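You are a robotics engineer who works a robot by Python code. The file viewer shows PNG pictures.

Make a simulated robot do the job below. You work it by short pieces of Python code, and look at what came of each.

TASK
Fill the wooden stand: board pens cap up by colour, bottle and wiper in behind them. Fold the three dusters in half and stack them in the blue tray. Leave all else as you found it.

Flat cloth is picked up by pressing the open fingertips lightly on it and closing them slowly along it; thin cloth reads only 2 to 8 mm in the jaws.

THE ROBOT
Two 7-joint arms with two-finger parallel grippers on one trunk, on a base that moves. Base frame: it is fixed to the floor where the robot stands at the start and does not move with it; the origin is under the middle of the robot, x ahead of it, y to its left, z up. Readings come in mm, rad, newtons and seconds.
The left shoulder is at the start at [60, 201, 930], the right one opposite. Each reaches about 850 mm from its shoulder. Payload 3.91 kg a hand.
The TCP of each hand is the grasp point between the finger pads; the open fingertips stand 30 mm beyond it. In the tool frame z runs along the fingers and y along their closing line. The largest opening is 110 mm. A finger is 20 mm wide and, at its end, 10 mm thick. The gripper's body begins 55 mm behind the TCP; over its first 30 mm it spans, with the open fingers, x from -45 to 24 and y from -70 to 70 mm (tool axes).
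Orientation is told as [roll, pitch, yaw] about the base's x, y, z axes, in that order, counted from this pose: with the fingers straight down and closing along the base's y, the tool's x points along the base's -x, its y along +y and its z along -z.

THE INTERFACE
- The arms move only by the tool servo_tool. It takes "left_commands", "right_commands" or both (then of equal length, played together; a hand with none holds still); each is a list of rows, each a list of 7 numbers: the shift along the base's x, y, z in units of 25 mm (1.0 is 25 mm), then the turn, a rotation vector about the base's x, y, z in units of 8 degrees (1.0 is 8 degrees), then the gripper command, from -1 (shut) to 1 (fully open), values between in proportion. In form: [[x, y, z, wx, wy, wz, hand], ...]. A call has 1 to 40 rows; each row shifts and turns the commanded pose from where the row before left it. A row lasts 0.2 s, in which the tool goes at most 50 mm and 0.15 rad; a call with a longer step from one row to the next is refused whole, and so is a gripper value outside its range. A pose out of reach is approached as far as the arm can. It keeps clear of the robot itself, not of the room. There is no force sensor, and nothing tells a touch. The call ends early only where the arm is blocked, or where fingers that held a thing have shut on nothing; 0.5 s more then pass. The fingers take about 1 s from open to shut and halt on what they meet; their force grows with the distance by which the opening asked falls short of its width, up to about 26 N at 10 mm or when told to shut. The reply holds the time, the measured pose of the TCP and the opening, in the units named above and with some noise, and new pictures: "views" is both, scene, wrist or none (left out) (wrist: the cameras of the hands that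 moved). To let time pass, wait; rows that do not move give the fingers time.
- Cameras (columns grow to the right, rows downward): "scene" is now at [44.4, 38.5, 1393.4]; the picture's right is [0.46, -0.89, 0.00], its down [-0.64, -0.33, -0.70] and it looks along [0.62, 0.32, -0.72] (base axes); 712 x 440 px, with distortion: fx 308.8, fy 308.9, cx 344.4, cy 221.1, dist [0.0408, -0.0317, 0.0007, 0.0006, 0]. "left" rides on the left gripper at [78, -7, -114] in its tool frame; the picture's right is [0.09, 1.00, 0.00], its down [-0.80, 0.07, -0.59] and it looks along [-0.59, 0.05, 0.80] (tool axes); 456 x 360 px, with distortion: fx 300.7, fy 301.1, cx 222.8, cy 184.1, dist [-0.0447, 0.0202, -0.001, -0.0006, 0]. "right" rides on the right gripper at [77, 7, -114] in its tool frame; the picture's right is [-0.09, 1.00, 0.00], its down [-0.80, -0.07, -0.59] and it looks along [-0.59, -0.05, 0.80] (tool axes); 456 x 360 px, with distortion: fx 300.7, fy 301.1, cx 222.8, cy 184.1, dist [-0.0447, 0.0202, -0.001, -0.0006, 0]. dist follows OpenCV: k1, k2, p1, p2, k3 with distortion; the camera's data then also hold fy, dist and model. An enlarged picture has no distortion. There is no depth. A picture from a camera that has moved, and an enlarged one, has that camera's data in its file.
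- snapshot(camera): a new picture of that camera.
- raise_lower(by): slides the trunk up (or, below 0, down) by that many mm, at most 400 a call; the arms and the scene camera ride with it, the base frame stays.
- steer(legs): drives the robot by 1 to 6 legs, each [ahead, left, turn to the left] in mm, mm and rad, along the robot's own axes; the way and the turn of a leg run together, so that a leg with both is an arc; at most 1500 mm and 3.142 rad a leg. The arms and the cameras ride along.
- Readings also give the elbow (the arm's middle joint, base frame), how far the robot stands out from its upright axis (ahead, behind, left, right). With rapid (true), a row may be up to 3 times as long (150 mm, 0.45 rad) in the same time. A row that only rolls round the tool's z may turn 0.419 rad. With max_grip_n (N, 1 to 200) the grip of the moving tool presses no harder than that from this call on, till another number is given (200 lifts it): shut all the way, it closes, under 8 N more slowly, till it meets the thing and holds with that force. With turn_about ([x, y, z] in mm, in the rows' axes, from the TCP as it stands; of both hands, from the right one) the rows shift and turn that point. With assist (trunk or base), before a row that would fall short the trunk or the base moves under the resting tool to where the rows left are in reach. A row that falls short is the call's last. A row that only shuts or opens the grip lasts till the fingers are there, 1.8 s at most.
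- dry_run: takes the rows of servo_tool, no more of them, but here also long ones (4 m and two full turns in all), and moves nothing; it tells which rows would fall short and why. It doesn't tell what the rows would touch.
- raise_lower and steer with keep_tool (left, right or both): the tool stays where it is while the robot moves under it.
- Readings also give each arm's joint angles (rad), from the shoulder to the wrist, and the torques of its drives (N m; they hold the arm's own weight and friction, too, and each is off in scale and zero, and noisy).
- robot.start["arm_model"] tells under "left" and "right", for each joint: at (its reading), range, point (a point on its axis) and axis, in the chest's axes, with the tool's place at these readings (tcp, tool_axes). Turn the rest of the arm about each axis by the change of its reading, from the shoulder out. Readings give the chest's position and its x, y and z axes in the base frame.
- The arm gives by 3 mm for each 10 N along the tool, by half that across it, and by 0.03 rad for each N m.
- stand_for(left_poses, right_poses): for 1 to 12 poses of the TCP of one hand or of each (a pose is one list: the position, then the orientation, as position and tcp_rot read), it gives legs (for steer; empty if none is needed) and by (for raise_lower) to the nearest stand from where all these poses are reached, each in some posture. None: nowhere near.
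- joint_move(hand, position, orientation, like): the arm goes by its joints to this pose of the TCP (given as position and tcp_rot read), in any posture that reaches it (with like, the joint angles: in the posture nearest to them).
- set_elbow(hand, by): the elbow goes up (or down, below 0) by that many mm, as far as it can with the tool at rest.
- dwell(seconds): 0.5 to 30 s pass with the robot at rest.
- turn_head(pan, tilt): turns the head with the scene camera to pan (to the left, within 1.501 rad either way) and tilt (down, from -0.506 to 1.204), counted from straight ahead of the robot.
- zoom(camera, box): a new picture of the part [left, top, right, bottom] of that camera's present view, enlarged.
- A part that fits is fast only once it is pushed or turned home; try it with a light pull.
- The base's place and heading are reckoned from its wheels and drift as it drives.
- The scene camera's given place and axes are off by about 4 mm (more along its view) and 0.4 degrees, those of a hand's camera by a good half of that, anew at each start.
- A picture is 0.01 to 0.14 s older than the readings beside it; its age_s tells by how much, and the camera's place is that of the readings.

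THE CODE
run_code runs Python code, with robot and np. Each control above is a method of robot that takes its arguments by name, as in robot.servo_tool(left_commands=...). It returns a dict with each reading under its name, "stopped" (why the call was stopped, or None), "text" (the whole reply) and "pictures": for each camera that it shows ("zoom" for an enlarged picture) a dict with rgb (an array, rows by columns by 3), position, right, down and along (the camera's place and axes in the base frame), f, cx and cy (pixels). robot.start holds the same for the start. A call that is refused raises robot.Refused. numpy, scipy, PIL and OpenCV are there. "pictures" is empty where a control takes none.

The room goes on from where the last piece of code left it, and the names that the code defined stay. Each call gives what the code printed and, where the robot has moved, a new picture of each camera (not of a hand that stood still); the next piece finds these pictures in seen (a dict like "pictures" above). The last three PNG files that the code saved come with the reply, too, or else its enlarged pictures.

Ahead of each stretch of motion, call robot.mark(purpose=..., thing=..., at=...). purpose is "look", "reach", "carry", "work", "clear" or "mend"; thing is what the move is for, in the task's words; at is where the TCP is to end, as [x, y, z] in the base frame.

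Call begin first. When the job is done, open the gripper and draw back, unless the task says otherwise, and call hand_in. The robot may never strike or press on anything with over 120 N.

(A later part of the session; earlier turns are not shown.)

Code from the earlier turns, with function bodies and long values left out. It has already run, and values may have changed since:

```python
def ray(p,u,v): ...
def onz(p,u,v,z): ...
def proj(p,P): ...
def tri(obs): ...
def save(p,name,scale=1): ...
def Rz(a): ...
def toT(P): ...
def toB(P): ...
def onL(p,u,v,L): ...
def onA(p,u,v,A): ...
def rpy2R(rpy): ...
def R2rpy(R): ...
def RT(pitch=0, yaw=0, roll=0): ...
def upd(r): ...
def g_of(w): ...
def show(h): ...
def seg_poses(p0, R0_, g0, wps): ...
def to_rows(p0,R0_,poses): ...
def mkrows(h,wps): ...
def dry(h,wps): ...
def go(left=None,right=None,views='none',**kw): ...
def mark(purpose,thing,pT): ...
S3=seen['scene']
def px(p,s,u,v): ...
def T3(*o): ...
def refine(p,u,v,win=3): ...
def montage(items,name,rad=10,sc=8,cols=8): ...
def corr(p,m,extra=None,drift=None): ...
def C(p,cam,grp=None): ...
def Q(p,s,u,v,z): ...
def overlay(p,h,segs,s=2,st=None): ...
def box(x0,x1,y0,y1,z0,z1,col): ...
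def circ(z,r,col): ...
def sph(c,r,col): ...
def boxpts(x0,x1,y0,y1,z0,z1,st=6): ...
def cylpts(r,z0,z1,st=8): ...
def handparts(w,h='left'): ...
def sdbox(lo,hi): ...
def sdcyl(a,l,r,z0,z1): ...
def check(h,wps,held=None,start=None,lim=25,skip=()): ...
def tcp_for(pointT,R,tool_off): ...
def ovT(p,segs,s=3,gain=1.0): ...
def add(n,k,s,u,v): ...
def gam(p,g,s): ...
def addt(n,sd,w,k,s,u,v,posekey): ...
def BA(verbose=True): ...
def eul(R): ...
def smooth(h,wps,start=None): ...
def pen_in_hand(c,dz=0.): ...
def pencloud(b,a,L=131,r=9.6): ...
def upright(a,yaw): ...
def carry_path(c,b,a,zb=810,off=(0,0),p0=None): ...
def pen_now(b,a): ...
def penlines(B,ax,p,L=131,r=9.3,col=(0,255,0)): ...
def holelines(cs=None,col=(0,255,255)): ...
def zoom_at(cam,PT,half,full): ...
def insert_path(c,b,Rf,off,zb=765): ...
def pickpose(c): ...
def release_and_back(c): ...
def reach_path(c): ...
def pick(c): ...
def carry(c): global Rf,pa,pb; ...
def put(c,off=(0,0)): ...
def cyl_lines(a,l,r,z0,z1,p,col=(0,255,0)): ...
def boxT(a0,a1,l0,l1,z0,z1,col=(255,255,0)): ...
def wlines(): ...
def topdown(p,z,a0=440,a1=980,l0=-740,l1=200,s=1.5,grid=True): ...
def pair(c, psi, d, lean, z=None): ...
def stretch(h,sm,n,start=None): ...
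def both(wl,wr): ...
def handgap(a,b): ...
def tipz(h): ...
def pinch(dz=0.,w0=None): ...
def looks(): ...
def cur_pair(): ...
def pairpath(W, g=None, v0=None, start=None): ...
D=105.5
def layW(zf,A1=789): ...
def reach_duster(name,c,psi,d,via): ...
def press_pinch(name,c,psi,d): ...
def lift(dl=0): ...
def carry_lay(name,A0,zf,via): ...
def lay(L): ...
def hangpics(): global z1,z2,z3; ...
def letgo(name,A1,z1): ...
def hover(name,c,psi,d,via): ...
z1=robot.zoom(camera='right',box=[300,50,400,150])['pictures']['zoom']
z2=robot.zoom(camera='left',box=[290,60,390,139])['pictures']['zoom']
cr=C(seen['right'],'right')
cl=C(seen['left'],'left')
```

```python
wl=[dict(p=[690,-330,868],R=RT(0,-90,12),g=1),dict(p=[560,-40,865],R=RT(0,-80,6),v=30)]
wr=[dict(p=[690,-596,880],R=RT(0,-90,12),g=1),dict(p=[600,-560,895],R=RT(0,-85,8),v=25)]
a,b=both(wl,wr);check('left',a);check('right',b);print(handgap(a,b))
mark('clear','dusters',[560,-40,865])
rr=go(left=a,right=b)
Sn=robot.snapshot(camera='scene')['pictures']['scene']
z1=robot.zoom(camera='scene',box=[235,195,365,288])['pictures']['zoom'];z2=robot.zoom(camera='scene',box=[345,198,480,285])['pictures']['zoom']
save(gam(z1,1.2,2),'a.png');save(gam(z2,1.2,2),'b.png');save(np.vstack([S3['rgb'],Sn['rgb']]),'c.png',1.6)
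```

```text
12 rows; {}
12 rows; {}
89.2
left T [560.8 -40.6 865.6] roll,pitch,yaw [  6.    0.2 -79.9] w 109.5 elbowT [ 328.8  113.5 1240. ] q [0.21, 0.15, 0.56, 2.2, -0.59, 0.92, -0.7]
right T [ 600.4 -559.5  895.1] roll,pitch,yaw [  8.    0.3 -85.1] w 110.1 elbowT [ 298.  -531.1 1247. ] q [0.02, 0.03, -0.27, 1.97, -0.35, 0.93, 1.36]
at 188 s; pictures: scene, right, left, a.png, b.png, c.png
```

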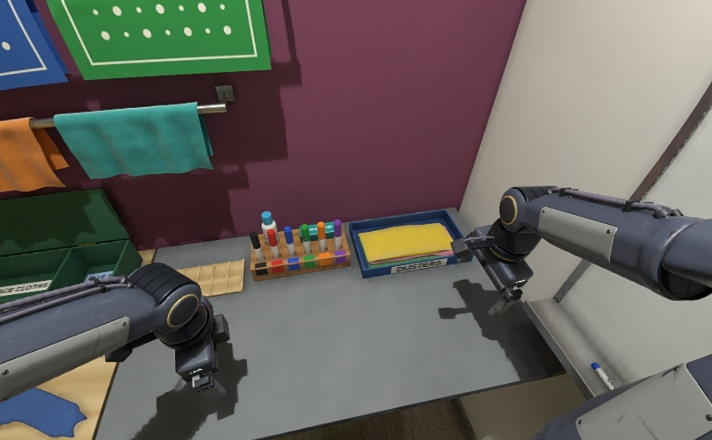

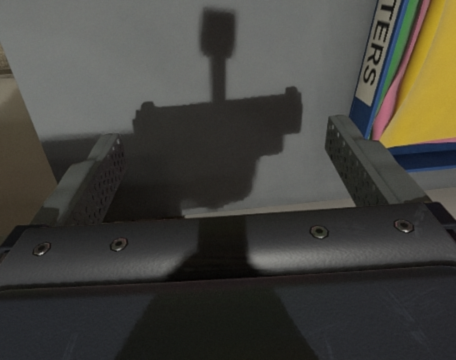

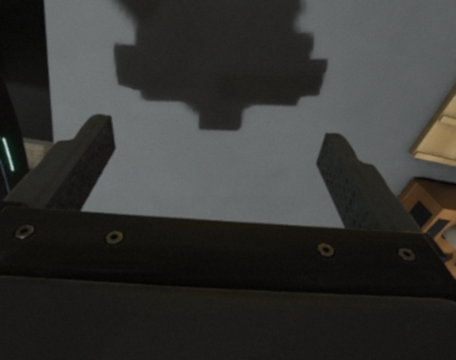

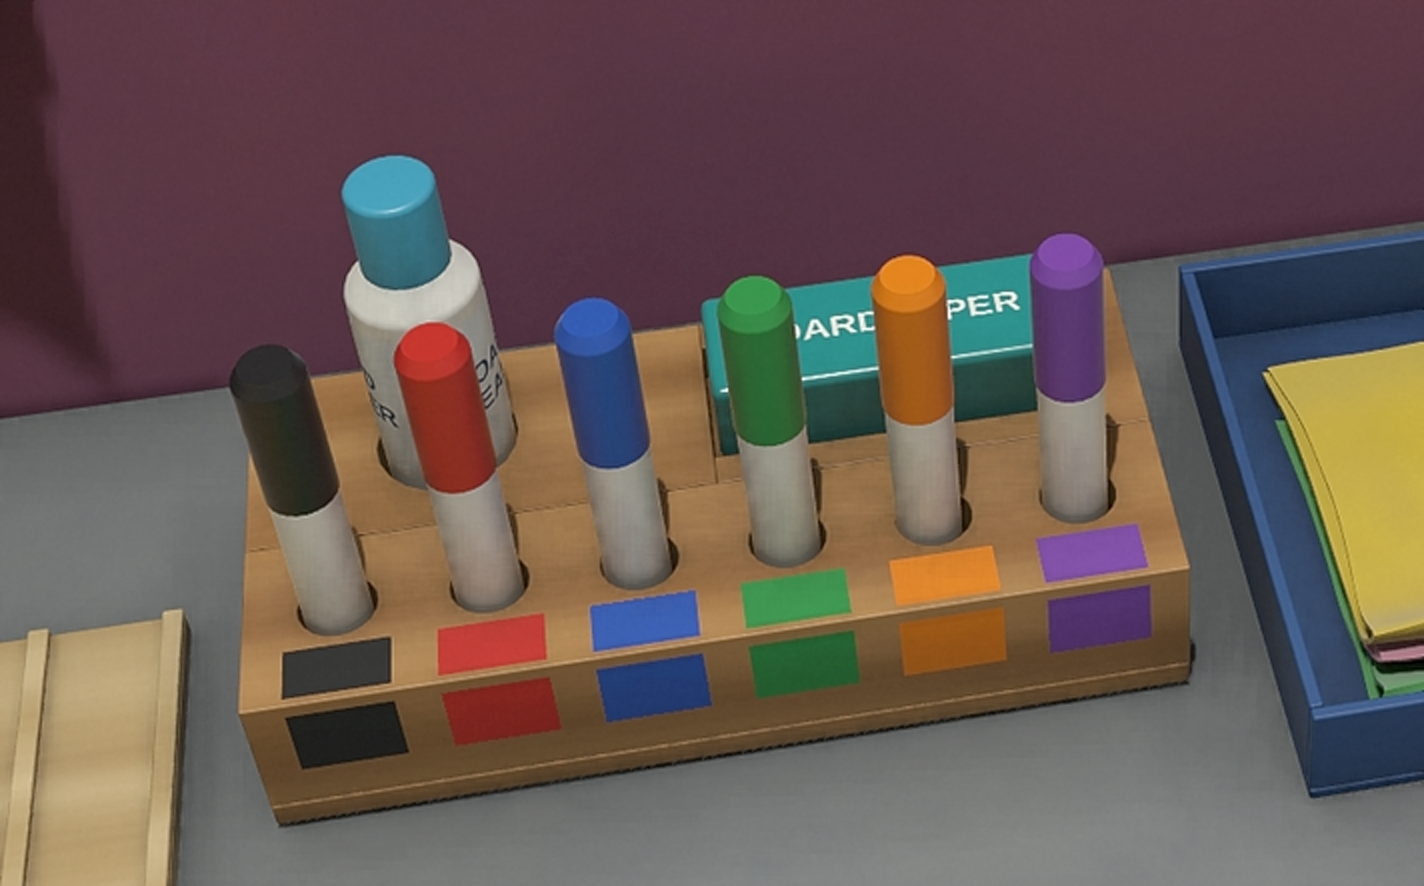

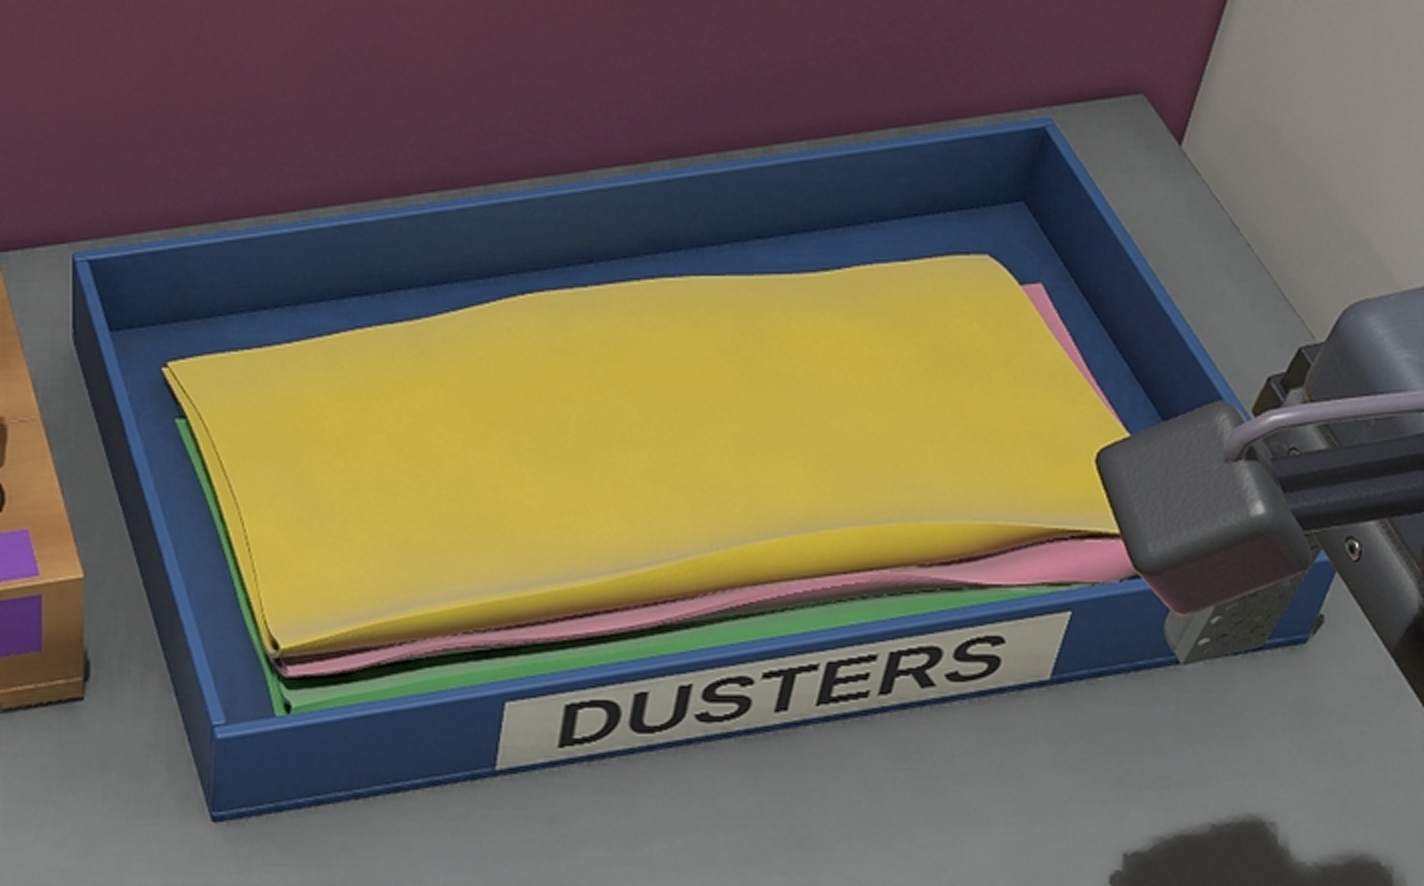

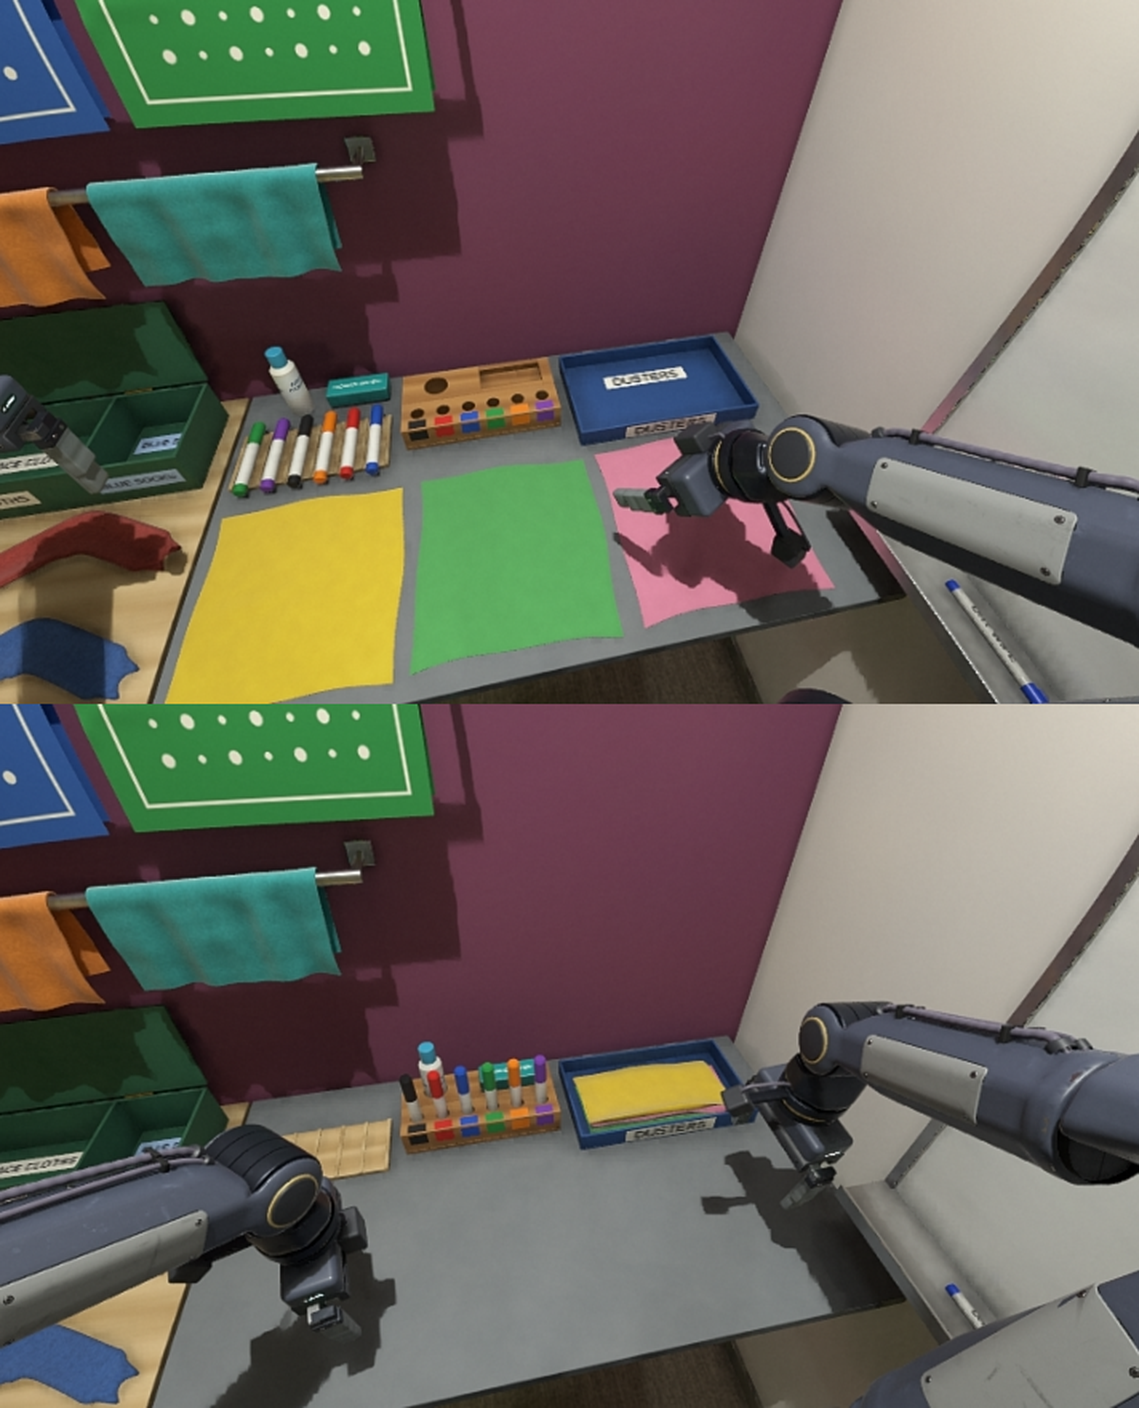

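Request:
hand_in()

```text
Handed in.
```

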